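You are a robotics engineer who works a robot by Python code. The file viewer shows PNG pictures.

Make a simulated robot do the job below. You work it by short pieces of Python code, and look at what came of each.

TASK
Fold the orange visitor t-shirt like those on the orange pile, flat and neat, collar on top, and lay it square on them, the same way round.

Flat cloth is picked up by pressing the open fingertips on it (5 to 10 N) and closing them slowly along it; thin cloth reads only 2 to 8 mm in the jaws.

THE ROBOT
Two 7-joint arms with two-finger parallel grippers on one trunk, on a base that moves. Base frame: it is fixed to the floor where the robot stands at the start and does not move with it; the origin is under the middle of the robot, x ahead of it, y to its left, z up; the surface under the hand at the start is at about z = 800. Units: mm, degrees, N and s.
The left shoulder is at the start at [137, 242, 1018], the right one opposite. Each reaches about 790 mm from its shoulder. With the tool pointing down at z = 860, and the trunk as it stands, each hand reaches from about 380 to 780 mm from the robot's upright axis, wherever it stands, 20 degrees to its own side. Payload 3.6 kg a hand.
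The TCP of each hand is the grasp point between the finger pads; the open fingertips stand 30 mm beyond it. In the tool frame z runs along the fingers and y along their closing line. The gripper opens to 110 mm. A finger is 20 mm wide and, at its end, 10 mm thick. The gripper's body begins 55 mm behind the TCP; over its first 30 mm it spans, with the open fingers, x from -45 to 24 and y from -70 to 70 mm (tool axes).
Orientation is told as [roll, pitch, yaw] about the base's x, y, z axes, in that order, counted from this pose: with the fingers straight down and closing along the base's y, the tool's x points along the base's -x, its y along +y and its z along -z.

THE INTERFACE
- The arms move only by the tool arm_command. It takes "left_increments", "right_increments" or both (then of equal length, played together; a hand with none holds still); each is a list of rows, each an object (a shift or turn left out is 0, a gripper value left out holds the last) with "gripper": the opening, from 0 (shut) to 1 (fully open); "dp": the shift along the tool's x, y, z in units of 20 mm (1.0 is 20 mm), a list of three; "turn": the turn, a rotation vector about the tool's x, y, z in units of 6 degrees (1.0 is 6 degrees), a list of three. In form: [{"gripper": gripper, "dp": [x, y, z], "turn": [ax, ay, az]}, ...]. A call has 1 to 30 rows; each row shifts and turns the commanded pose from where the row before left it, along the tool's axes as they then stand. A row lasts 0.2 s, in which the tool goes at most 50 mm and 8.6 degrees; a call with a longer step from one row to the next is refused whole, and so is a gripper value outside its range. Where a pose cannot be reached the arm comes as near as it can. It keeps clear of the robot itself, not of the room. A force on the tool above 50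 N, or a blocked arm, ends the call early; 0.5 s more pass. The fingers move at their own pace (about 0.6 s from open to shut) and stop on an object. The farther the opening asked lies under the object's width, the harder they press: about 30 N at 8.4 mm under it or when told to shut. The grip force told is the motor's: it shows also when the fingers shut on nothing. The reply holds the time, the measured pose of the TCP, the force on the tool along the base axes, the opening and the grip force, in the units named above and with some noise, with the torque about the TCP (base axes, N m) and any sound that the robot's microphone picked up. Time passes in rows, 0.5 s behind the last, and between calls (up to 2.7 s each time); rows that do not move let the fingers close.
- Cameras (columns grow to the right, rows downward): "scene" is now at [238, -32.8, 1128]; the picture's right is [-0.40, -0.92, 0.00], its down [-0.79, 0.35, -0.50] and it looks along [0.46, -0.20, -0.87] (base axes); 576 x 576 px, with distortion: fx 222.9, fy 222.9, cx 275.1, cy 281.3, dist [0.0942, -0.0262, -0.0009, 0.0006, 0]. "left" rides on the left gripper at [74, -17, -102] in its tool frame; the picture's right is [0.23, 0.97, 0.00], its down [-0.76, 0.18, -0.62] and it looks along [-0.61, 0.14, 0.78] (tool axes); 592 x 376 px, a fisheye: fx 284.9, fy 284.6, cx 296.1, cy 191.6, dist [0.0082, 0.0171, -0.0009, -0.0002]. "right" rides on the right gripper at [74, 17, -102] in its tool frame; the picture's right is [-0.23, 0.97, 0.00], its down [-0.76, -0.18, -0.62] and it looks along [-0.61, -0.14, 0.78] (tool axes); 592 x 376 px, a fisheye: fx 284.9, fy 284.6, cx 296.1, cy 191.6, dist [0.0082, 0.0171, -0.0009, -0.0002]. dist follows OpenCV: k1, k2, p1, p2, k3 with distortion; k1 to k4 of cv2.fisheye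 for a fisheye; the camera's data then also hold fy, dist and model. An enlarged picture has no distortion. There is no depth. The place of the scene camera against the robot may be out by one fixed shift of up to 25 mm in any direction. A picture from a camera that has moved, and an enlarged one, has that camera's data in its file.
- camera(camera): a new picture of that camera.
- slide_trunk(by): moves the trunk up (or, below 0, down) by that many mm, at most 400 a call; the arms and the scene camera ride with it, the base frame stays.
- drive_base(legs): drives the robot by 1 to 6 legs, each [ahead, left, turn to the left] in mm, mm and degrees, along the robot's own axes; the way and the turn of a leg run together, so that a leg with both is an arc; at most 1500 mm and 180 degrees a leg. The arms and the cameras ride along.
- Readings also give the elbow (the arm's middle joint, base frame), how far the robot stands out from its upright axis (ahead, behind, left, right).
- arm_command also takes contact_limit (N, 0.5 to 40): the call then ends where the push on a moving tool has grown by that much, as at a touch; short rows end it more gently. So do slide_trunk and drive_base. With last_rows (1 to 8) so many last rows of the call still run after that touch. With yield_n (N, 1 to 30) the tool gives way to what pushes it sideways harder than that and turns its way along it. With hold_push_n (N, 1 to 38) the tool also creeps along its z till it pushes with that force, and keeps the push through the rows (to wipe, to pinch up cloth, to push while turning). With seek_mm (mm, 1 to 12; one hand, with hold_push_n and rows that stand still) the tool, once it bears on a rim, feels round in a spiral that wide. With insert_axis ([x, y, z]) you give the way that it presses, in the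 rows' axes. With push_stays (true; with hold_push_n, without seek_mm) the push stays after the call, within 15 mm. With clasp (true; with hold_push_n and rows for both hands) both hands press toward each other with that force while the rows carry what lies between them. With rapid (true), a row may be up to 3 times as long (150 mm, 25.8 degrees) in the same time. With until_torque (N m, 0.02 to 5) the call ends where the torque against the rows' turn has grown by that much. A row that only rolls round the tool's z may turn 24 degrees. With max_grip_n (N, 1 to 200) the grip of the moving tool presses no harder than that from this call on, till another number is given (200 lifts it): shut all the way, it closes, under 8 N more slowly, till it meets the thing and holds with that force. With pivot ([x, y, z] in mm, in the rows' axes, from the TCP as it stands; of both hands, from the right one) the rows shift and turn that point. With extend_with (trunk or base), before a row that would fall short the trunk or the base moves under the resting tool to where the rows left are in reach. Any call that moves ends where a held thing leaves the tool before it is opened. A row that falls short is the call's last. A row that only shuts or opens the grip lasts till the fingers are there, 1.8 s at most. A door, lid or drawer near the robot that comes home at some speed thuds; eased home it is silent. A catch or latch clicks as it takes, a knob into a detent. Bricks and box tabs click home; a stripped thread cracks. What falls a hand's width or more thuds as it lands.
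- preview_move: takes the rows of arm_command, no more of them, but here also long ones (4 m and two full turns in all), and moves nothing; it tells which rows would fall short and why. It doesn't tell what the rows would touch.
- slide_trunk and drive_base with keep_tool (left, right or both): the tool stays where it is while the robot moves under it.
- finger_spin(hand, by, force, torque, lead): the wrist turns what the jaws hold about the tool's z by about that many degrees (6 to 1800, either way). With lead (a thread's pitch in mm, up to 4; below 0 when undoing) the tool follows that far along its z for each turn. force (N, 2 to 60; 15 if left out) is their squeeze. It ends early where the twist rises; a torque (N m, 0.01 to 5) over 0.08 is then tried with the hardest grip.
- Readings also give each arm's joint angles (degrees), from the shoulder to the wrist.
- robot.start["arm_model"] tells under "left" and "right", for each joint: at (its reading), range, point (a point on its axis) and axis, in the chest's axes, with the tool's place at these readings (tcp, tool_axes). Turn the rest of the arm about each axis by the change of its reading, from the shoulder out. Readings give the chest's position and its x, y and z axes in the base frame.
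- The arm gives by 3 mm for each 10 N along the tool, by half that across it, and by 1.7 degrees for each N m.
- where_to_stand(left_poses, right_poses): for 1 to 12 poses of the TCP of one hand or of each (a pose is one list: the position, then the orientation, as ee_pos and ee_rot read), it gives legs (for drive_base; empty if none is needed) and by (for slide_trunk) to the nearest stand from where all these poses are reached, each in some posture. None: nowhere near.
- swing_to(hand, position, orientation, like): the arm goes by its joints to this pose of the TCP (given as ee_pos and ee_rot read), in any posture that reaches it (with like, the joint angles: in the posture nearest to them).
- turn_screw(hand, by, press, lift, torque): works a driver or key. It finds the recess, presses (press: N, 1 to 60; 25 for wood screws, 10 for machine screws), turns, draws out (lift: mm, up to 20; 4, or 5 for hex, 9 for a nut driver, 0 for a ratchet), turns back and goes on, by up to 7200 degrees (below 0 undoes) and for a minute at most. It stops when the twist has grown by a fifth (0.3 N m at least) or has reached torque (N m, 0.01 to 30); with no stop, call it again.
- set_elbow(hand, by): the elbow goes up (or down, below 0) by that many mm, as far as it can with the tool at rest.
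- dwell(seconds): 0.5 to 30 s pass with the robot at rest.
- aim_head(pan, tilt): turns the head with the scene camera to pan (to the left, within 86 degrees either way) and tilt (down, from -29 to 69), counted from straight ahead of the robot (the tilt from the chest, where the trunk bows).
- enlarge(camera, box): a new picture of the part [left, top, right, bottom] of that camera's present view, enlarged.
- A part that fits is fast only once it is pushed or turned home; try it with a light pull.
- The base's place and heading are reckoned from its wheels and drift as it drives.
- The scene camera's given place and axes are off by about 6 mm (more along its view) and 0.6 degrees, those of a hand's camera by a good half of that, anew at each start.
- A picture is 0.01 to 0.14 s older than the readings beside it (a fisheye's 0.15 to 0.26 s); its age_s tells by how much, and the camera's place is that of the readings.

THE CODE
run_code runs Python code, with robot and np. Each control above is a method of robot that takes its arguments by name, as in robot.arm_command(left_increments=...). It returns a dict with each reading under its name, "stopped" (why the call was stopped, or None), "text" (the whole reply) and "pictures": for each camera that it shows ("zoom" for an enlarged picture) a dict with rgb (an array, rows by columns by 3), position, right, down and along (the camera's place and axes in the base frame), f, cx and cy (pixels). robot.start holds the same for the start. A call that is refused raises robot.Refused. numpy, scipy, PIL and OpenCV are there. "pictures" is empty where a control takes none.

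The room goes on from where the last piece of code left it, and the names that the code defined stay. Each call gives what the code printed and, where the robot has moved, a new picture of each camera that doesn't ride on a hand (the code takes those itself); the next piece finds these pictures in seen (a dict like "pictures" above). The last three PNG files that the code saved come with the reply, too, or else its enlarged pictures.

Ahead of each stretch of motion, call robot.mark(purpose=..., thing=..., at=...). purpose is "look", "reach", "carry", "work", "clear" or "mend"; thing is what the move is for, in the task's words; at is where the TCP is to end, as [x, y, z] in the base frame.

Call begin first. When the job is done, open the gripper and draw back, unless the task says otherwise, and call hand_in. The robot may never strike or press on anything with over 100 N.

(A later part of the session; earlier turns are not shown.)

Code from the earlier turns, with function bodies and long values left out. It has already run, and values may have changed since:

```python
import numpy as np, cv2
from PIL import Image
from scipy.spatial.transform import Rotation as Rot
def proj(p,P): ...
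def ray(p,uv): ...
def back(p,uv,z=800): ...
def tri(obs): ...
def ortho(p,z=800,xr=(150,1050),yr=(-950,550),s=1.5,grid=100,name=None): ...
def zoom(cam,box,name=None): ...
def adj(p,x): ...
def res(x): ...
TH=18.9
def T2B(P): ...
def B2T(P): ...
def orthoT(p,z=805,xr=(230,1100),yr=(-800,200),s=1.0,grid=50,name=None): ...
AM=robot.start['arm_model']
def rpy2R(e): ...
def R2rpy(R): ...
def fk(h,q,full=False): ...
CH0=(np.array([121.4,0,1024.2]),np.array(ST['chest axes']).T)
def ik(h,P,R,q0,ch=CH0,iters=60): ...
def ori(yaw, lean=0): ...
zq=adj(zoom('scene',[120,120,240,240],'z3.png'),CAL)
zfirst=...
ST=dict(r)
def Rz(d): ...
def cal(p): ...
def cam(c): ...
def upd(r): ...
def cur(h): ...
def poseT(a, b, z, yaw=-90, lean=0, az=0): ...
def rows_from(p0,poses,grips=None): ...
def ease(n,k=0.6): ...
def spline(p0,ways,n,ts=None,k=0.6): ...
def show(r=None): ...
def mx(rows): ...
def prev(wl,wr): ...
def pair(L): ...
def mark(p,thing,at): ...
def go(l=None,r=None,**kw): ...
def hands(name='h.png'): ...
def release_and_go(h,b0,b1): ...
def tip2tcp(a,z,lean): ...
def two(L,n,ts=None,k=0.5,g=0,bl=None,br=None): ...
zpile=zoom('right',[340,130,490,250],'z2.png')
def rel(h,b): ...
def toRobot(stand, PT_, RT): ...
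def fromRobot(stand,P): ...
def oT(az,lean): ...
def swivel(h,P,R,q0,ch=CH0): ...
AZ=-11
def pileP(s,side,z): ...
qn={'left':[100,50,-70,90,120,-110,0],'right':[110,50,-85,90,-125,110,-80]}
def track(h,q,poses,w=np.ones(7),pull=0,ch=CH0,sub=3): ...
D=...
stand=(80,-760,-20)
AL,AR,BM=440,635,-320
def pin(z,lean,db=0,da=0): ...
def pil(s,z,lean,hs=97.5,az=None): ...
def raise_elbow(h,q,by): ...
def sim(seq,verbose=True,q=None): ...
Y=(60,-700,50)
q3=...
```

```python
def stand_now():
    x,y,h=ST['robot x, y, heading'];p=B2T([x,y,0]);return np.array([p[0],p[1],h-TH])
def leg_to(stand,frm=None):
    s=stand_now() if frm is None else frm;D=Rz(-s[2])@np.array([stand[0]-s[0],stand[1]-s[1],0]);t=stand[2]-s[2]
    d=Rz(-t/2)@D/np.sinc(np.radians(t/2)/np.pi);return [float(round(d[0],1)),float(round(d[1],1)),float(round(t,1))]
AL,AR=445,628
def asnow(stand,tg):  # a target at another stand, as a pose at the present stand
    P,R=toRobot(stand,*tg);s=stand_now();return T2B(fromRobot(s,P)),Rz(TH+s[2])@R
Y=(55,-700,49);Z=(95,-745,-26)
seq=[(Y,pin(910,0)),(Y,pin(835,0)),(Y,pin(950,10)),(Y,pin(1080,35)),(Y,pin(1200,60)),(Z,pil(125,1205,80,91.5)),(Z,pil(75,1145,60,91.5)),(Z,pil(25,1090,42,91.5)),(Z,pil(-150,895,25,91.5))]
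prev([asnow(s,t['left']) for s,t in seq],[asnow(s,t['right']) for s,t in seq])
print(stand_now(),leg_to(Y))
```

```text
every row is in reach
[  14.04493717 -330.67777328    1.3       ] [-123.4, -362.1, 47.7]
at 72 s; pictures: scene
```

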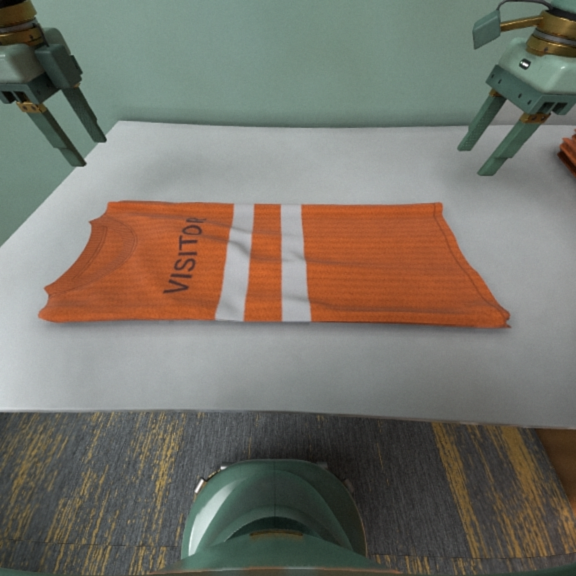

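```python
mark('reach','orange visitor t-shirt, cross fold line',T2B([AR,BM,835]))
r=upd(robot.drive_base(legs=[leg_to(Y)]));show(r);print(stand_now())
S6=cam('scene');orthoT(S6,z=812,name='o1.png');L6,R6=hands();orthoT(R6,z=812,name='o2.png');
```

```text
left T [217.7  18.3 934.9] rot [0.2, -0.2, -21.9] F [ 0.2 -0.4  0.3] w 65.5 g 0.2 q [121.8, 40.8, -91.5, 68.3, 139.6, -123.6, -20.3] elb [ -34. -118. 1074.]
right T [ 702.6 -399.3  935.3] rot [-0.1, 0.2, -21.6] F [0.3 0.1 0.3] w 66.5 g 0.0 q [122.4, 44.1, -91.9, 72.7, -126.2, 124.1, -103.0] elb [ 624. -673. 1073.]
t 75.0 stopped None chest [ 123. -593. 1025.] base [264.7, -631.4, 69.2]
[  45.90733663 -683.09923616   50.3       ]
at 75 s; pictures: scene, o1.png, h.png, o2.png
```

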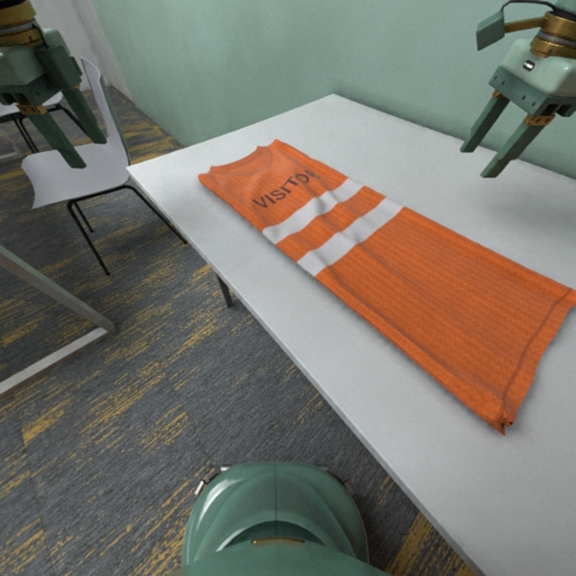

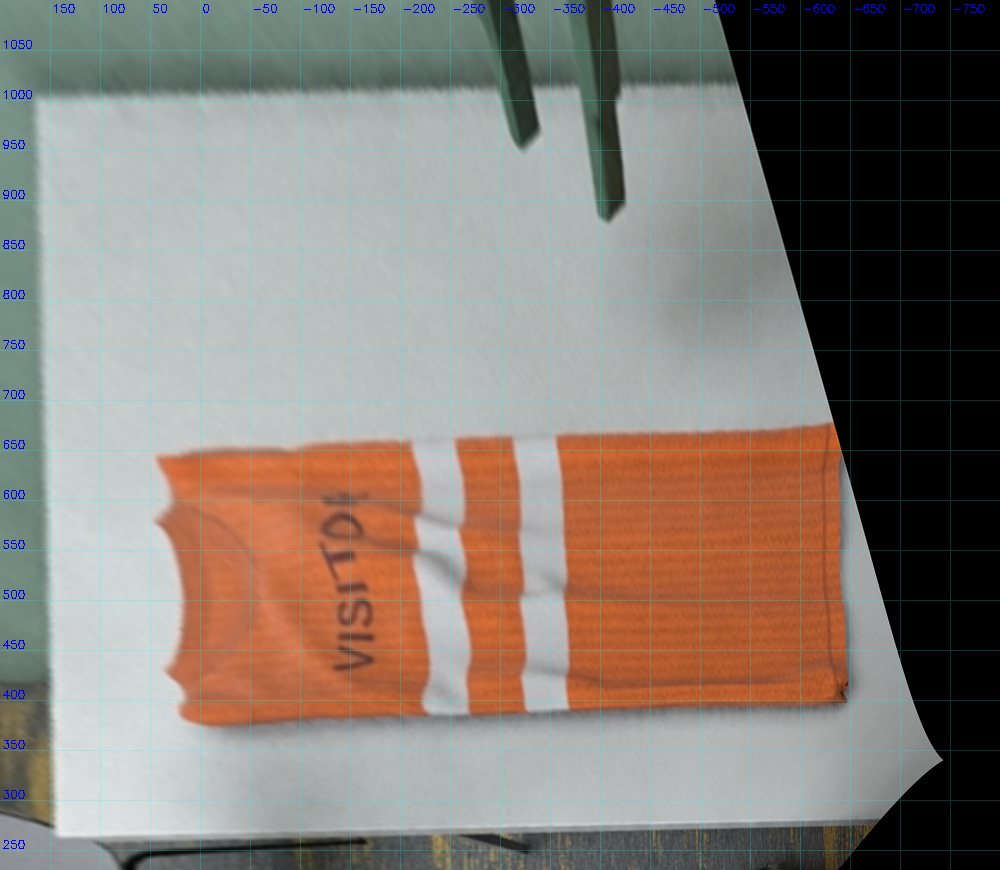

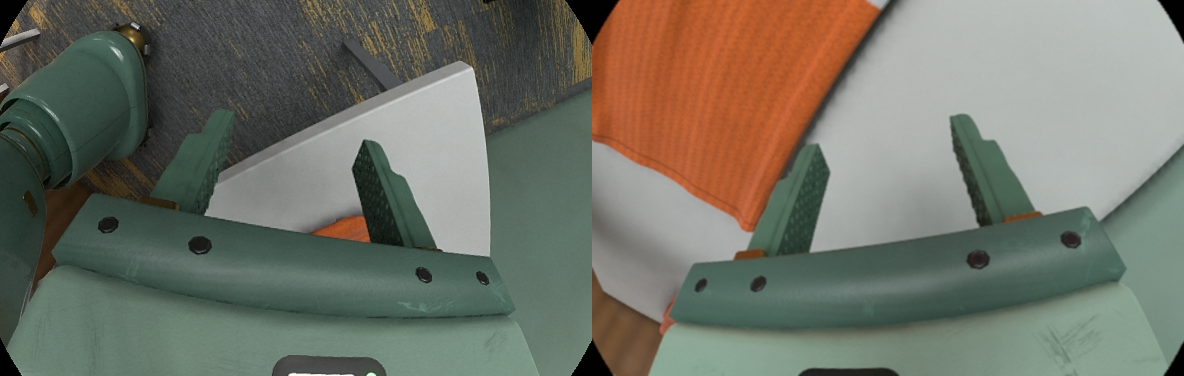

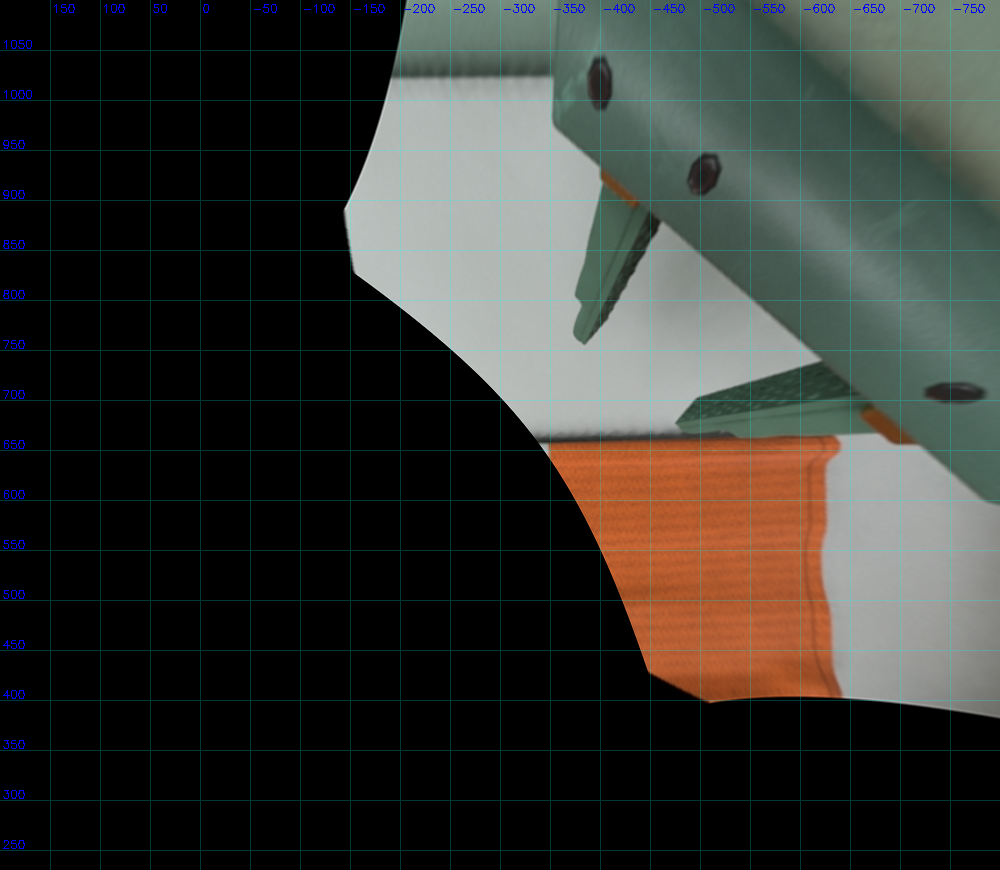

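```python
zTr=zoom('left',[0,40,180,260],'z1.png')
AZS=91.9
def P3(a,b,z,lean=0,az=None): return T2B([a,b,z]),Rz(TH)@oT(AZS if az is None else az,lean)
PL=np.array([434,-319.]);PR=np.array([617,-313.])
n=14
rl=rows_from(cur('left'),spline(cur('left'),[P3(PL[0]-12,PL[1]+15,915),P3(*PL,868)],n,ts=[0,0.85,1],k=0.5),[0.64]*n)
rr=rows_from(cur('right'),spline(cur('right'),[P3(PR[0]+4,PR[1]-4,905),P3(*PR,868)],n,ts=[0,0.85,1],k=0.5),[0.64]*n)
t=robot.preview_move(left_increments=rl,right_increments=rr)['text'];print(mx(rl),t)
if t.startswith('every'):
    go(rl,rr);L7,R7=hands()
    a=orthoT(L7,z=815,xr=(340,720),yr=(-480,-160),s=0.6);b=orthoT(R7,z=815,xr=(340,720),yr=(-480,-160),s=0.6);Image.fromarray(np.hstack([a,b])).save('o2.png')
```

```text
(np.float64(45.2), np.float64(4.6)) every row is in reach
left T [ 434.2 -318.2  868.9] rot [0.1, 0.1, 21.0] F [-0.1 -0.5  0.7] w 70.6 g 0.1 q [127.2, -1.9, -105.7, 79.2, 139.2, -93.6, 56.0] elb [ 167. -220. 1108.]
right T [ 616.6 -312.8  867.6] rot [-0.1, 0.0, 20.9] F [0.  0.3 0.5] w 70.5 g 0.1 q [115.3, 31.0, -93.1, 73.9, -121.4, 111.8, -125.1] elb [ 604. -602. 1048.]
t 78.2 stopped None chest [ 123. -593. 1025.] base [264.4, -631.2, 69.1]
at 78 s; pictures: scene, z1.png, h.png, o2.png
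```

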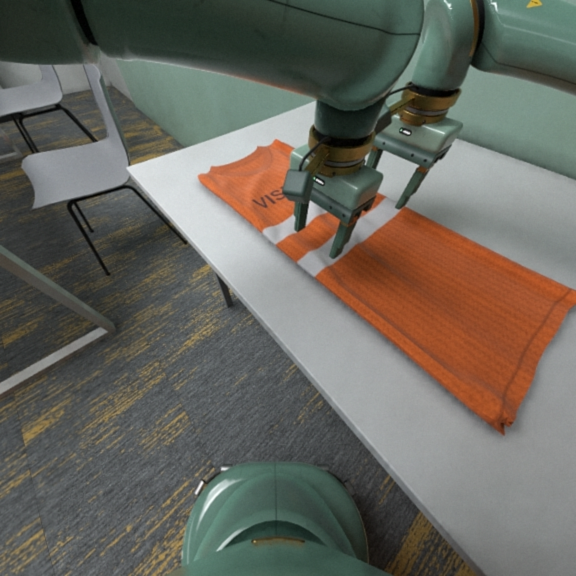

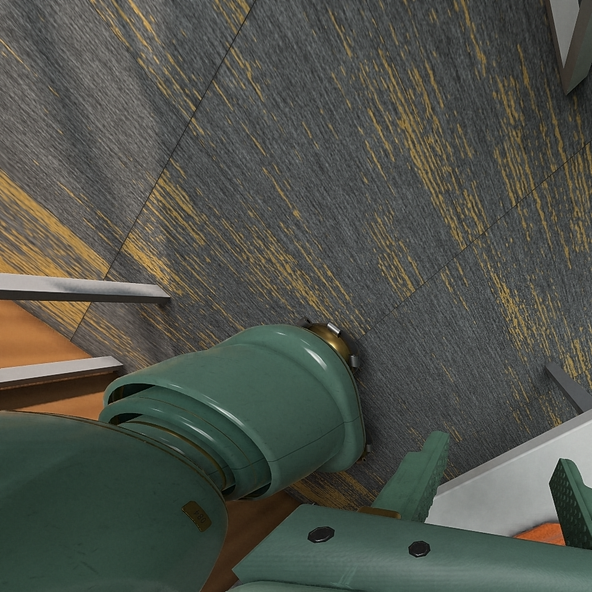

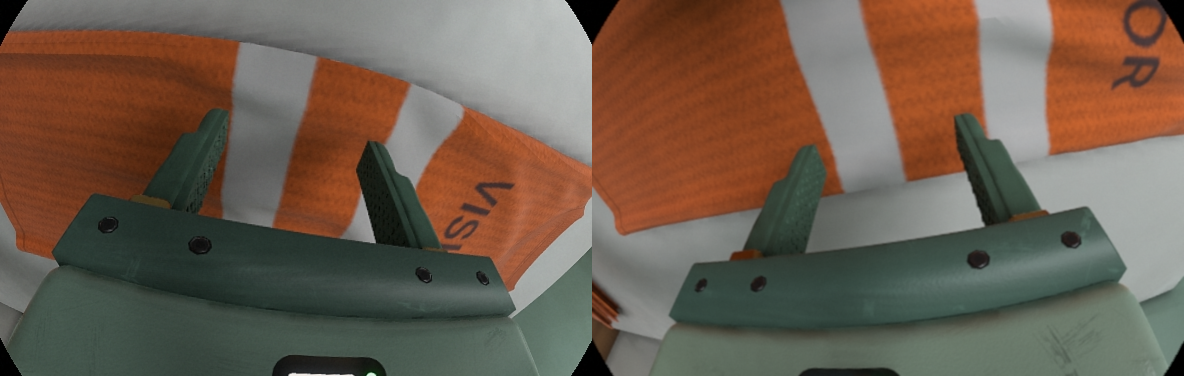

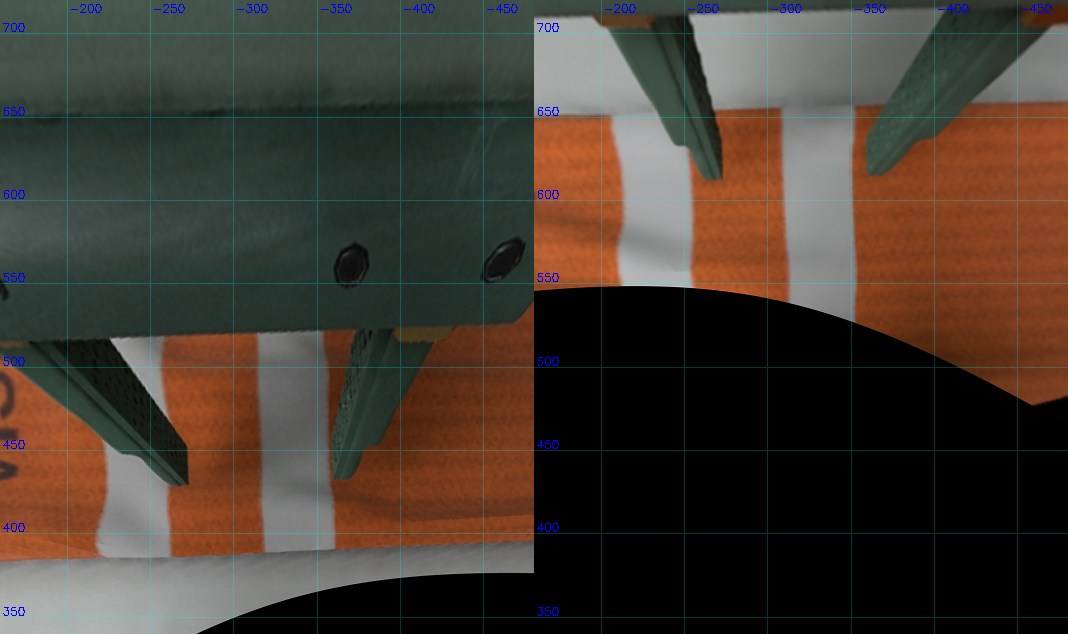

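```python
PL=np.array([433,-312.]);PR=np.array([615,-306.])
rl=rows_from(cur('left'),spline(cur('left'),[P3(*PL,842)],3))
rr=rows_from(cur('right'),spline(cur('right'),[P3(*PR,844)],3))
go(rl,rr)
go([{}]*7,[{}]*7,hold_push_n=8)
if min(ST['left_contact_force'][2],ST['right_contact_force'][2])>3:
    cl=[{}]*2+[{'gripper':float(g)} for g in np.linspace(0.64,0.16,9)[1:]]+[{'gripper':0.0}]
    go(cl,cl,hold_push_n=8)
hands()
a=zoom('left',[180,10,420,250]);b=zoom('right',[180,10,420,250])
Image.fromarray(np.hstack([a['rgb'],b['rgb']])).save('z1.png')
```

```text
left T [ 432.7 -311.8  841.6] rot [-0.1, -0.1, 20.6] F [-0.1 -0.2  0.3] w 70.6 g 0.1 q [124.0, -1.1, -106.7, 79.9, 135.2, -91.1, 54.8] elb [ 166. -213. 1091.]
right T [ 615.6 -306.   844.2] rot [-0.1, 0.0, 20.9] F [ 0.1 -0.   0.3] w 70.5 g 0.0 q [112.7, 29.9, -93.1, 72.6, -121.8, 109.1, -123.9] elb [ 601. -596. 1035.]
t 79.5 stopped None chest [ 123. -593. 1025.] base [264.4, -631.2, 69.1]
left T [ 432.8 -312.4  832.8] rot [0.0, -0.2, 20.6] F [-1.  -0.7  8.9] w 70.6 g 0.0 q [122.9, -1.3, -107.1, 79.7, 133.8, -90.3, 54.6] elb [ 167. -213. 1085.]
right T [ 614.9 -306.1  834.2] rot [0.1, -0.2, 20.9] F [1.6 1.  8.2] w 70.3 g 0.0 q [111.5, 29.9, -93.1, 72.7, -122.1, 107.7, -123.1] elb [ 602. -595. 1029.]
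t 81.0 stopped None chest [ 122. -594. 1025.] base [264.4, -631.2, 69.1]
left T [ 433.3 -312.4  833.7] rot [0.1, -0.1, 20.8] F [0.2 1.  9.3] w 7.8 g 22.5 q [123.0, -1.5, -107.1, 79.5, 134.0, -90.6, 54.9] elb [ 168. -213. 1085.]
right T [ 614.5 -306.   834.6] rot [0.5, -0.1, 20.5] F [-0.5  1.4  7.3] w 7.0 g 25.7 q [111.4, 30.1, -92.8, 73.1, -121.9, 107.4, -122.4] elb [ 603. -597. 1029.]
t 85.5 stopped None chest [ 122. -594. 1025.] base [264.4, -631.1, 69.1]
at 86 s; pictures: scene, h.png, z1.png
```

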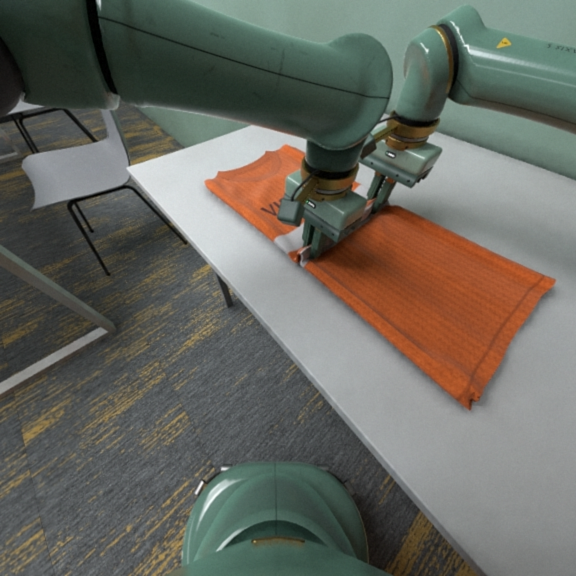

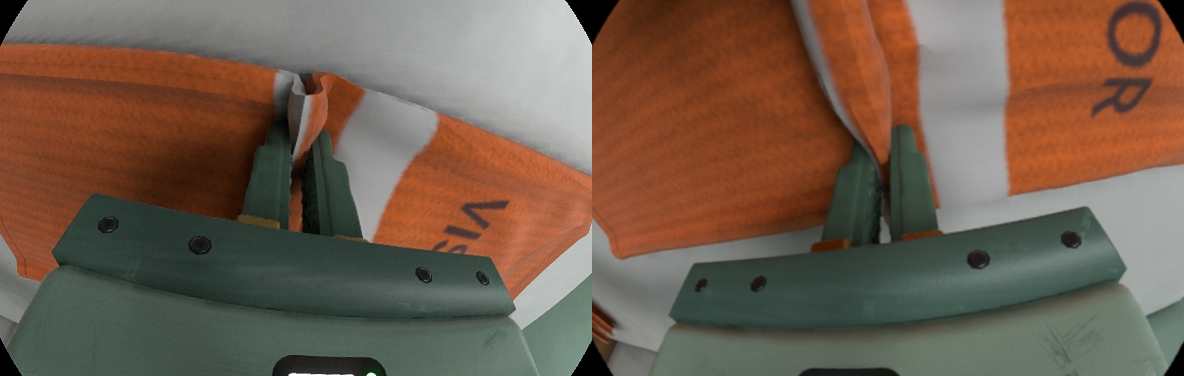

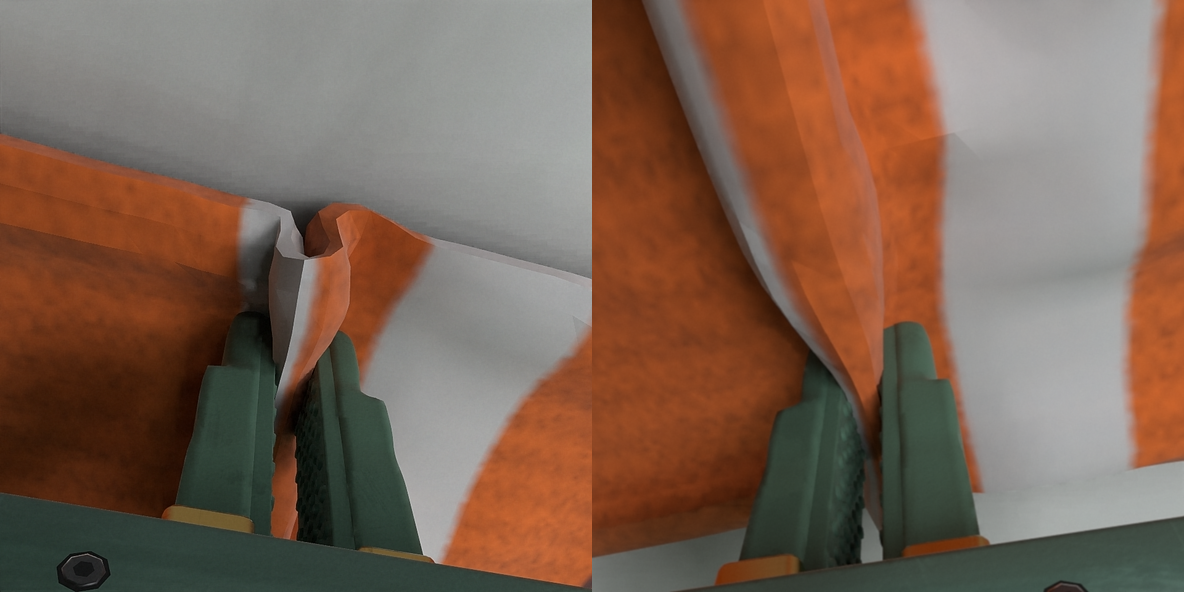

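```python
mark('work','orange visitor t-shirt, fold it in half',T2B([PR[0],PR[1],1200]))
PL=np.array([432,-312.]);PR=np.array([616,-306.])
n=8
rl=rows_from(cur('left'),spline(cur('left'),[P3(*PL,860,0),P3(*PL,965,10)],n,ts=[0,0.2,1]),[0]*n)
rr=rows_from(cur('right'),spline(cur('right'),[P3(*PR,861,0),P3(*PR,966,10)],n,ts=[0,0.2,1]),[0]*n)
go(rl,rr);hands();zoom('scene',[170,60,470,360],'z1.png');
```

```text
left T [ 431.5 -311.4  961.1] rot [9.8, 0.1, 20.7] F [ 0.5 -0.6 -0.1] w 7.6 g 21.5 q [139.4, -4.4, -104.2, 76.2, 148.1, -105.8, 60.0] elb [ 160. -250. 1168.]
right T [ 617.4 -305.2  962.3] rot [9.7, 0.1, 20.8] F [-0.3  0.2 -0.6] w 6.9 g 25.2 q [123.4, 33.5, -88.8, 75.1, -117.6, 112.3, -125.5] elb [ 605. -620. 1087.]
t 87.7 stopped None chest [ 123. -593. 1025.] base [264.4, -631.2, 69.1]
at 88 s; pictures: scene, h.png, z1.png
```

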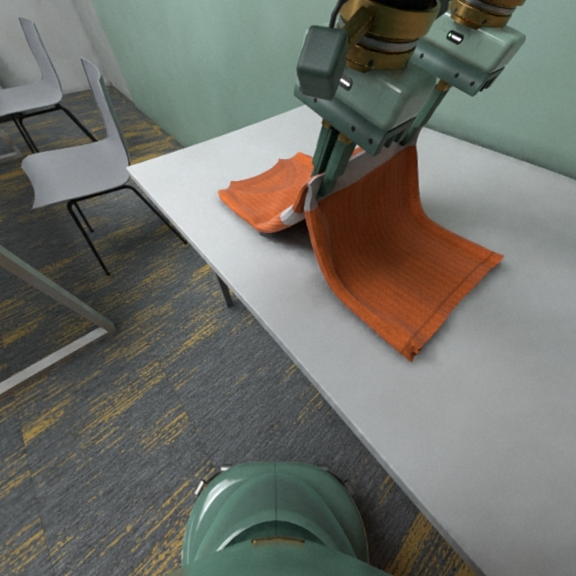

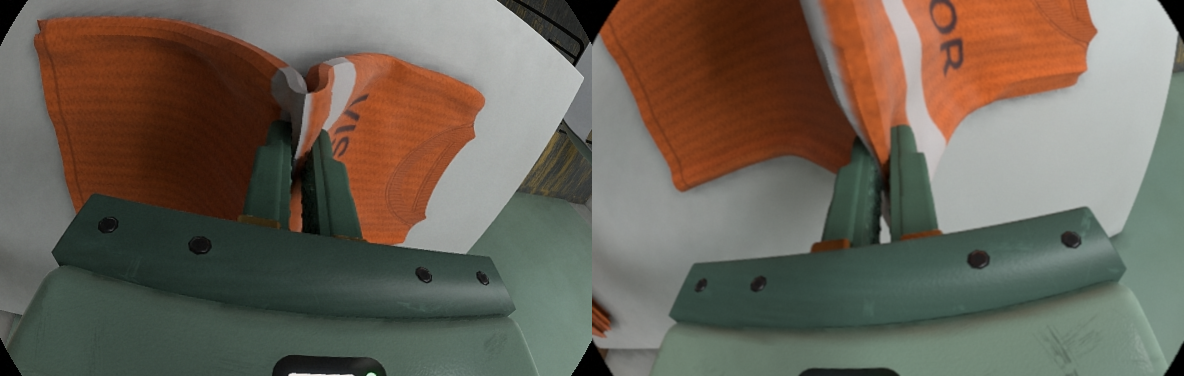

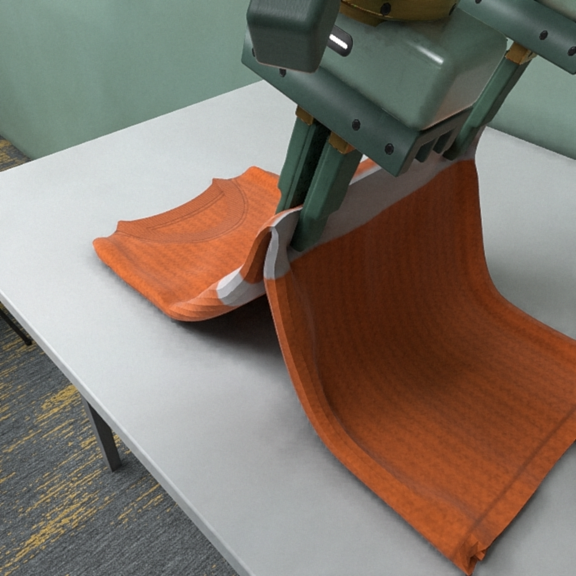

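```python
n=15
for db in (0,-20,-40):
    rl=rows_from(cur('left'),spline(cur('left'),[P3(PL[0]+2,PL[1]-10+db/3,1080,36),P3(PL[0]+8,PL[1]-25+db,1205,68)],n),[0]*n)
    rr=rows_from(cur('right'),spline(cur('right'),[P3(PR[0]+2,PR[1]-10+db/3,1081,36),P3(PR[0]+8,PR[1]-25+db,1206,68)],n),[0]*n)
    t=robot.preview_move(left_increments=rl,right_increments=rr)['text'];print(db,mx(rl),t)
    if t.startswith('every'):break
if t.startswith('every'):
    go(rl,rr);L8,R8=hands();S8=cam('scene')
```

```text
0 (np.float64(21.9), np.float64(5.5)) left hand would fall short: row 13, 14 (row 13: joint 2, 6 at its end (1 is at the shoulder); short by 8.0 mm and 2.0 degrees; no clear posture reaches the last pose from here; it does with the base -71.0 mm ahead and -71.0 to the left; it does with the tool turned by [11.0, 0.0, -10.0] degrees about the base axes; with extend_with the robot looks for a place from which the rows are in reach)
-20 (np.float64(22.2), np.float64(5.5)) left hand would fall short: row 12, 13, 14 (row 12: joint 2, 6 at its end (1 is at the shoulder); short by 14.0 mm and 3.0 degrees; no clear posture reaches the last pose from here; it does with the base -71.0 mm ahead and -71.0 to the left; it does with the tool turned by [11.0, 0.0, -10.0] degrees about the base axes; with extend_with the robot looks for a place from which the rows are in reach)
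-40 (np.float64(22.5), np.float64(5.4)) left hand would fall short: row 11, 12, 13, 14, 15 (row 11: joint 2, 5, 6 at its end (1 is at the shoulder); short by 11.0 mm and 2.0 degrees; no clear posture reaches the last pose from here; it does with the base -71.0 mm ahead and -71.0 to the left; it does with the tool turned by [2.0, -5.0, -14.0] degrees about the base axes; with extend_with the robot looks for a place from which the rows are in reach)
at 88 s; pictures: scene
```

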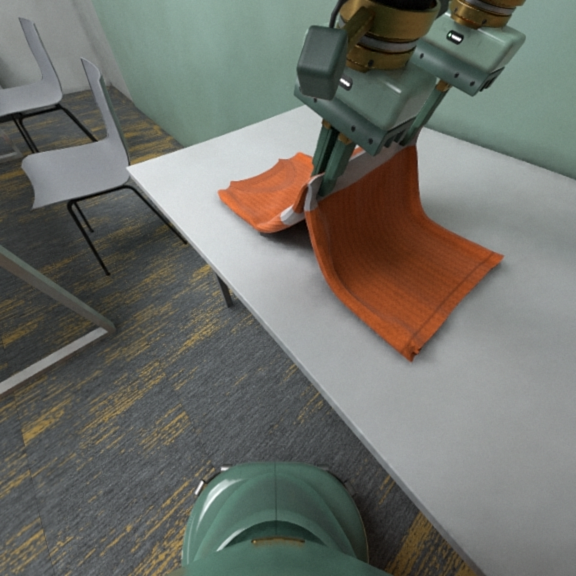

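```python
X,e=tri([(S6,(278,541)),(zTr,(197,516))]);s=stand_now();print('badge',toRobot(s,B2T(X),np.eye(3))[0].round(0),e)
X,e=tri([(S6,(277,500)),(zTr,(268,488))]);print('shroud',toRobot(s,B2T(X),np.eye(3))[0].round(0),e)
for uv in [(278,545),(278,560),(278,575),(185,570),(390,572)]:
    print(uv,[toRobot(s,B2T(back(S6,uv,z)),np.eye(3))[0].round(0) for z in (770,800,850)])
for uv in [(130,168),(300,372),(480,570)]: print('edge',B2T(back(S6,uv,800)).round(0))
def pairpose(c,z,az,lean,hs=92):
    l=np.array([-np.sin(np.radians(az)),np.cos(np.radians(az))])
    return {'left':(np.r_[np.array(c)+hs*l,z],oT(az,lean)),'right':(np.r_[np.array(c)-hs*l,z+1],oT(az,lean))}
Z=(95,-745,-26)
carry=pil(115,1222,78,92)
def toT(pose): return T2B(pose[0]),Rz(TH)@pose[1]
W=[pairpose((524,-303),1085,92,37),pairpose((532,-262),1165,87,57)]
n=24;RW={}
for h in('left','right'):
    RW[h]=rows_from(cur(h),spline(cur(h),[toT(w[h]) for w in W]+[asnow(Z,carry[h])],n,ts=[0,0.33,0.58,1],k=0.5),[0]*n)
    print(h,B2T(asnow(Z,carry[h])[0]).round(0),mx(RW[h]))
print(robot.preview_move(left_increments=RW['left'],right_increments=RW['right'])['text'])
sim([('w0',s,W[0]),('w1',s,W[1]),('top',Z,carry),('q1',Z,pil(75,1145,60,92)),('mid',Z,pil(25,1090,42,92)),('end',Z,pil(-150,895,25,92))]);
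```

```text
badge [150.  -7. 719.] [array([ 0.7, -1.1]), array([-0.8, -0.3])]
shroud [174. -14. 603.] [array([ 4.6, -7. ]), array([-5.6, -3. ])]
(278, 545) [array([158.,  -5., 770.]), array([165.,  -5., 800.]), array([177.,  -4., 850.])]
(278, 560) [array([149.,  -5., 770.]), array([157.,  -5., 800.]), array([170.,  -4., 850.])]
(278, 575) [array([140.,  -5., 770.]), array([148.,  -5., 800.]), array([163.,  -4., 850.])]
(185, 570) [array([142.,  84., 770.]), array([150.,  77., 800.]), array([165.,  65., 850.])]
(390, 572) [array([ 143., -113.,  770.]), array([ 151., -103.,  800.]), array([165., -87., 850.])]
edge [274. 159. 800.]
edge [ 272. -464.  800.]
edge [ 284. -682.  800.]
left [ 503.  -31. 1222.] (np.float64(26.5), np.float64(4.4))
right [ 670. -108. 1222.] (np.float64(20.1), np.float64(4.4))
every row is in reach
w0 | l e0 q[158, -15, -109, 67, 155, -124, 64] el[160, -335, 1234] | r e0 q[124, 42, -72, 83, -114, 99, -117] el[618, -665, 1093]
w1 | l e0 q[161, -15, -109, 62, 138, -129, 54] el[153, -342, 1243] | r e0 q[123, 39, -62, 82, -116, 84, -106] el[616, -655, 1092]
top | l e0 q[142, -3, -106, 44, 76, -77, 1] el[545, -743, 1181] | r e0 q[125, 9, -62, 41, -140, 54, -84] el[369, -1177, 1116]
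q1 | l e0 q[141, 2, -102, 56, 93, -91, 8] el[561, -722, 1178] | r e0 q[124, 17, -69, 56, -138, 75, -85] el[349, -1213, 1104]
mid | l e0 q[140, 4, -99, 62, 112, -102, 13] el[568, -714, 1174] | r e0 q[125, 22, -75, 63, -133, 93, -90] el[333, -1229, 1108]
end | l e0 q[135, 7, -107, 103, 117, -95, 48] el[589, -704, 1145] | r e0 q[109, 48, -81, 115, -136, 100, -69] el[231, -1314, 1023]
at 88 s; pictures: scene
```

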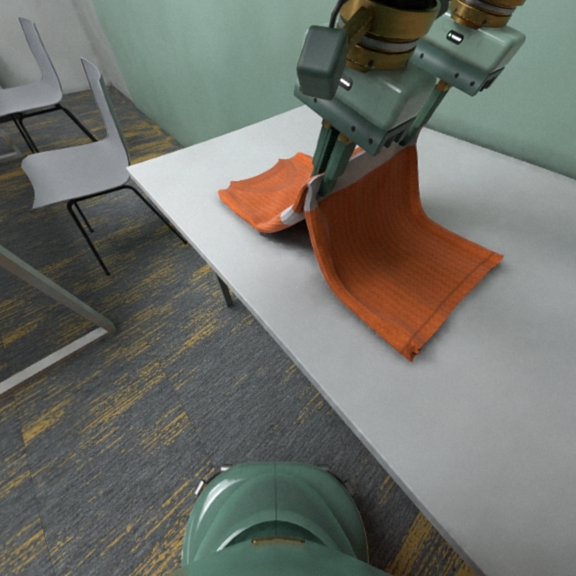

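```python
go(RW['left'],RW['right']);L8,R8=hands();S8=cam('scene')
z8=cal(zoom('scene',[130,0,420,220],'z1.png'))
```

```text
left T [ 502.5  -30.6 1221.5] rot [77.9, 0.0, -5.9] F [ 0.8  0.7 -0.7] w 7.3 g 20.8 q [136.6, -2.5, -90.9, 42.3, 65.5, -81.7, -2.1] elb [ 156. -239. 1161.]
right T [ 669.1 -107.4 1222. ] rot [77.7, 0.0, -5.9] F [-0.4  0.9 -0.2] w 6.8 g 24.5 q [125.4, 9.1, -62.4, 40.3, -140.2, 54.4, -84.7] elb [ 527. -519. 1118.]
t 93.9 stopped None chest [ 123. -593. 1024.] base [264.4, -631.2, 69.1]
at 95 s; pictures: scene, h.png, z1.png
```

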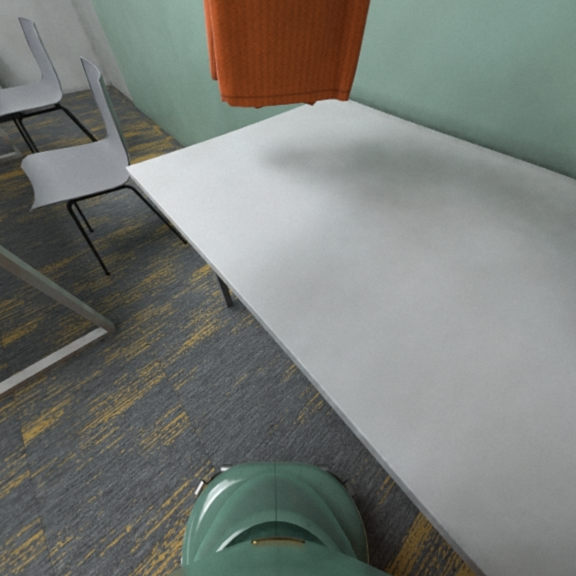

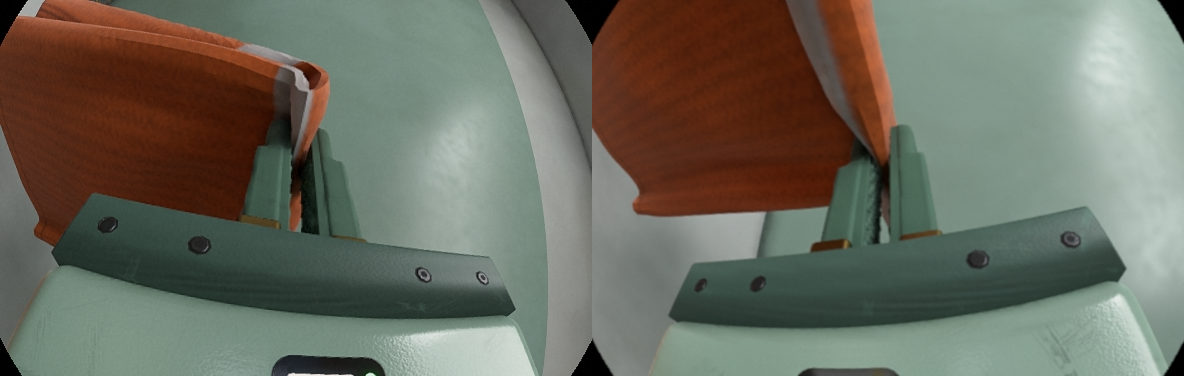

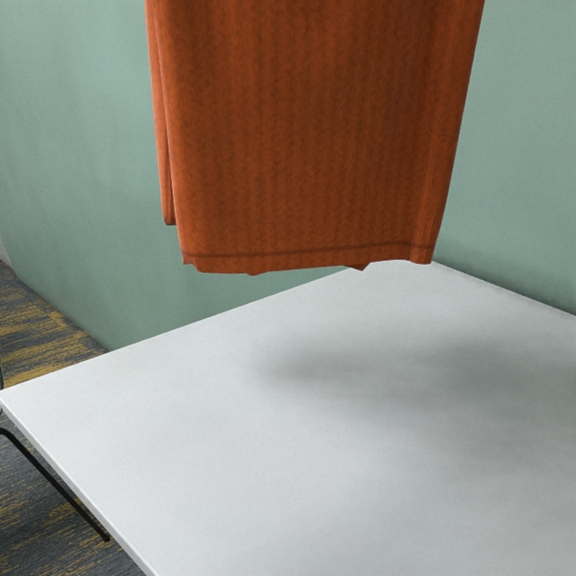

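```python
def relpair(X):
    l,Rl=cur('left');r_,_=cur('right');c=(l+r_)/2;u=(l-r_);u[2]=0;u/=np.linalg.norm(u);f=np.array([u[1],-u[0],0])
    d=X-c;return np.array([d@f,d@u,d[2]]).round(0)
X,e=tri([(z8,(432,262)),(L8,(36,235)),(R8,(43,212))]);print('hem R',relpair(X),X[2].round(0),e)
def onplane(p,uv,fw):
    l,_=cur('left');r_,_=cur('right');c=(l+r_)/2;u=(l-r_);u[2]=0;u/=np.linalg.norm(u);f=np.array([u[1],-u[0],0])
    d=ray(p,uv);t=((c+fw*f-p['position'])@f)/(d@f);return p['position']+t*d
for n_,uv in dict(hemL=(185,262),hemR=(432,262),shL=(168,225),tipL=(252,276),tipR=(362,270)).items():
    print(n_,[relpair(onplane(z8,uv,fw)) for fw in (20,40,60,80,110)])
zl8=zoom('left',[0,0,200,260],'z1.png');zr8=zoom('right',[0,60,200,260],'z2.png')
```

```text
hem R [   3. -120. -303.] 919.0 [array([-13.3,   4.5]), array([0.4, 5.8]), array([4., 5.])]
hemL [array([  20.,  133., -285.]), array([  40.,  132., -291.]), array([  60.,  131., -298.]), array([  80.,  129., -304.]), array([ 110.,  127., -314.])]
hemR [array([  20., -145., -305.]), array([  40., -156., -312.]), array([  60., -167., -320.]), array([  80., -178., -327.]), array([ 110., -195., -337.])]
shL [array([  20.,  144., -255.]), array([  40.,  143., -260.]), array([  60.,  142., -265.]), array([  80.,  141., -271.]), array([ 110.,  140., -279.])]
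tipL [array([  20.,   65., -303.]), array([  40.,   61., -309.]), array([  60.,   57., -316.]), array([  80.,   54., -323.]), array([ 110.,   48., -334.])]
tipR [array([  20.,  -60., -307.]), array([  40.,  -68., -314.]), array([  60.,  -77., -321.]), array([  80.,  -85., -328.]), array([ 110.,  -97., -339.])]
at 95 s; pictures: z1.png, z2.png
```

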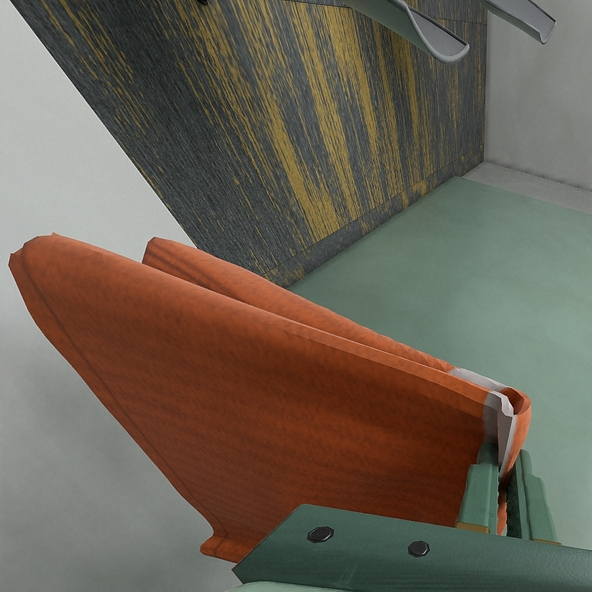

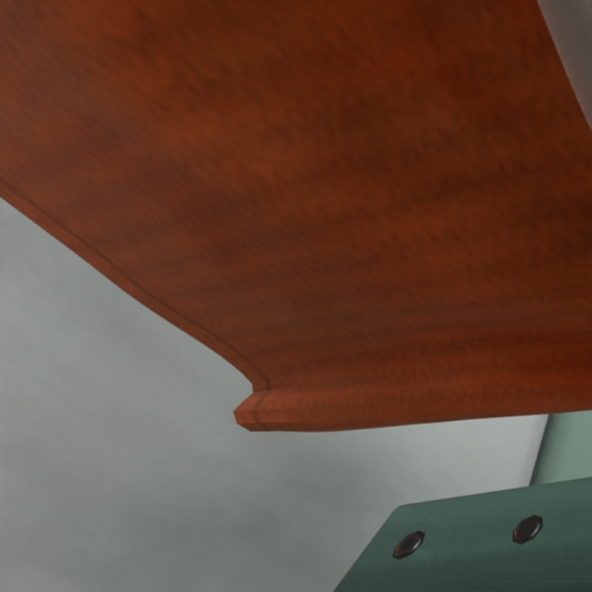

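```python
for n_,a_,b_ in [('hemL',(190,263),(48,238)),('shL',(168,225),(150,241))]:
    X,e=tri([(z8,a_),(zl8,b_)]);print(n_,relpair(X),e)
mark('carry','folded orange visitor t-shirt to the orange pile',T2B(pileP(-150,-92,895)))
Z0=(62,-738,-25)
print(leg_to(Z0))
r=upd(robot.drive_base(legs=[leg_to(Z0)]));show(r);print(stand_now())
S9=cam('scene');L9,R9=hands();z9=cal(zoom('scene',[190,60,400,270],'z1.png'))
orthoT([S9,z9],z=858,xr=(250,1050),yr=(-1450,-750),s=0.9,name='o1.png');
```

```text
hemL [  37.  133. -292.] [array([-5.9,  0.8]), array([ 9.4, 15.3])]
shL [  68.  146. -267.] [array([-3.9,  0.4]), array([3.9, 8.7])]
[4.2, -61.8, -75.2]
left T [  794.7 -1056.3  1221.6] rot [78.0, 0.0, -84.3] F [ 0.8 -0.4 -0.8] w 7.3 g 21.0 q [136.6, -2.5, -90.9, 42.4, 65.4, -81.7, -2.0] elb [ 520. -758. 1161.]
right T [  753.4 -1234.4  1221.9] rot [77.8, -0.1, -84.3] F [0.8 0.6 0.1] w 6.8 g 24.4 q [125.3, 9.2, -62.3, 40.4, -140.3, 54.3, -84.6] elb [  321. -1179.  1118.]
t 98.9 stopped None chest [ 168. -797. 1024.] base [296.7, -680.7, -8.9]
[  60.2129394  -740.10660173  -27.8       ]
at 100 s; pictures: scene, h.png, z1.png, o1.png
```

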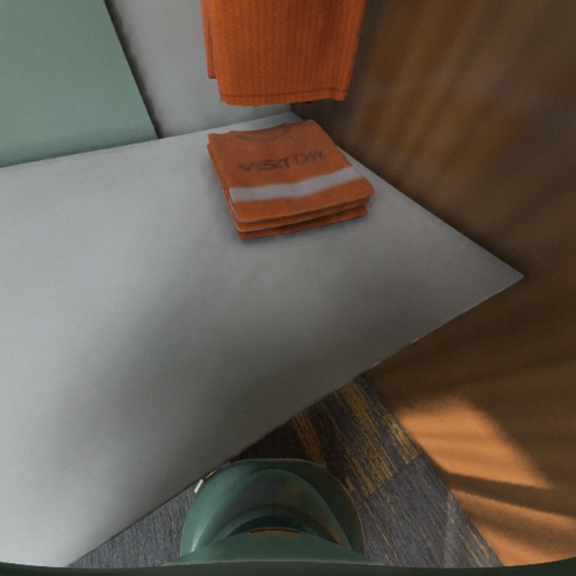

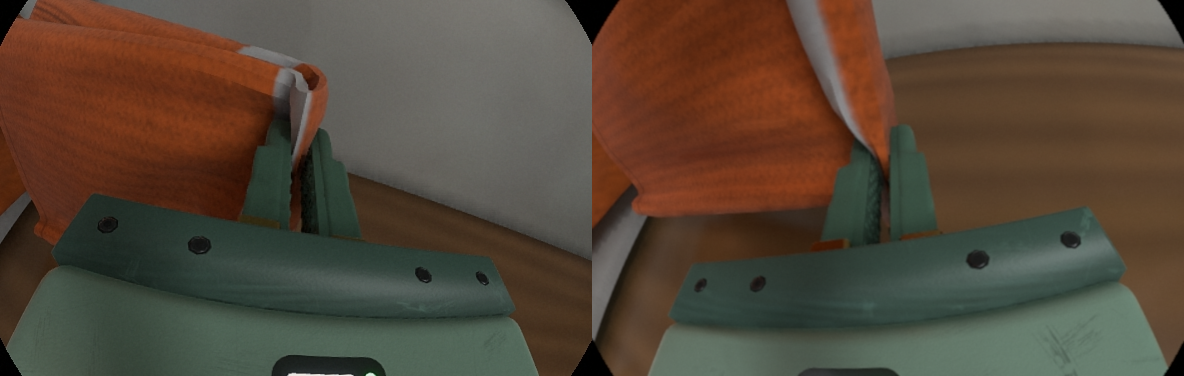

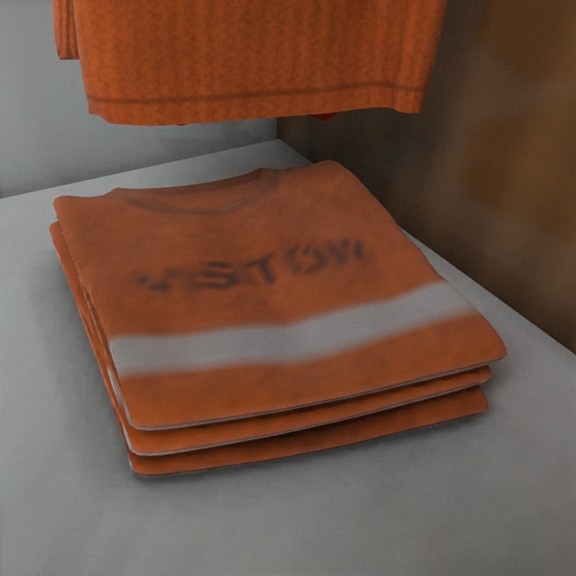

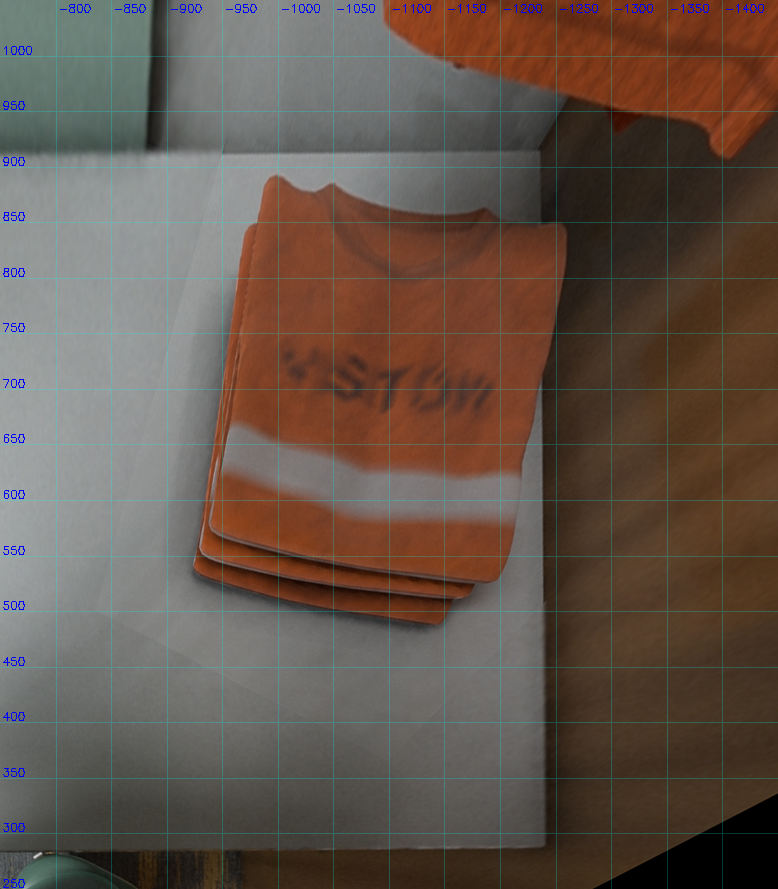

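```python
for n_,uv in dict(botNL=(133,473),botNR=(486,412),midNL=(133,452),midNR=(491,376),topNL=(131,424),topNR=(506,355),topFL=(56,198),topFR=(333,161)).items():
    print(n_,[B2T(back(z9,uv,z)).round(0)[:2].tolist() for z in (805,812,832,850,858,866)])
for n_,o in dict(topNL=[(z9,(131,420)),(zpile,(83,378))],topFL=[(z9,(56,198)),(zpile,(474,248))],topNR=[(z9,(506,355)),(zq,(532,210))],topFR=[(z9,(333,161)),(zfirst,(265,165))]).items():
    X,e=tri(o);print(n_,B2T(X).round(0),e)
for uv in [(365,376),(420,452),(495,560)]: print('wall',B2T(back(S9,uv,0)).round(0))
for uv in [(75,565),(220,470),(380,360),(523,277),(400,190),(293,112)]: print('table',B2T(back(S9,uv,800)).round(0))
for uv in [(170,570),(190,560),(215,548),(250,540),(278,536)]: print('trunk',B2T(back(S9,uv,800)).round(0),B2T(back(S9,uv,770)).round(0))
zoom('scene',[120,440,400,576],'z1.png');
```

```text
botNL [[592.0, -938.0], [585.0, -936.0], [565.0, -930.0], [547.0, -925.0], [539.0, -923.0], [530.0, -921.0]]
botNR [[530.0, -1202.0], [524.0, -1195.0], [508.0, -1172.0], [493.0, -1152.0], [487.0, -1143.0], [480.0, -1134.0]]
midNL [[611.0, -946.0], [604.0, -944.0], [583.0, -938.0], [563.0, -932.0], [555.0, -930.0], [546.0, -927.0]]
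midNR [[562.0, -1235.0], [556.0, -1227.0], [538.0, -1202.0], [521.0, -1180.0], [514.0, -1170.0], [507.0, -1161.0]]
topNL [[640.0, -956.0], [632.0, -953.0], [609.0, -947.0], [588.0, -941.0], [579.0, -938.0], [569.0, -936.0]]
topNR [[578.0, -1265.0], [572.0, -1256.0], [552.0, -1230.0], [535.0, -1206.0], [527.0, -1195.0], [520.0, -1185.0]]
topFL [[1015.0, -1021.0], [998.0, -1018.0], [951.0, -1007.0], [909.0, -997.0], [890.0, -993.0], [871.0, -988.0]]
topFR [[960.0, -1339.0], [945.0, -1328.0], [901.0, -1297.0], [862.0, -1269.0], [844.0, -1257.0], [827.0, -1244.0]]
topNL [ 589. -942.  853.] [array([ 0. , -1.5]), array([-1.5, -0.7])]
topFL [ 892. -994.  860.] [array([-0. , -3.5]), array([-3.8, -2. ])]
topNR [  528. -1198.   855.] [array([0.9, 2.2]), array([-1.7, -1.3])]
topFR [  830. -1246.   864.] [array([0.1, 0.8]), array([ 0. , -1.1])]
wall [  294. -1338.     0.]
wall [   -6. -1341.     0.]
wall [ -307. -1336.     0.]
table [ 282. -658.  800.]
table [ 282. -791.  800.]
table [  289. -1022.   800.]
table [  290. -1322.   800.]
table [  564. -1329.   800.]
table [ 1048. -1324.   800.]
trunk [ 240. -731.  800.] [ 237. -720.  770.]
trunk [ 238. -748.  800.] [ 234. -739.  770.]
trunk [ 234. -770.  800.] [ 230. -763.  770.]
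trunk [ 223. -800.  800.] [ 218. -795.  770.]
trunk [ 213. -824.  800.] [ 207. -822.  770.]
at 101 s; pictures: z1.png
```

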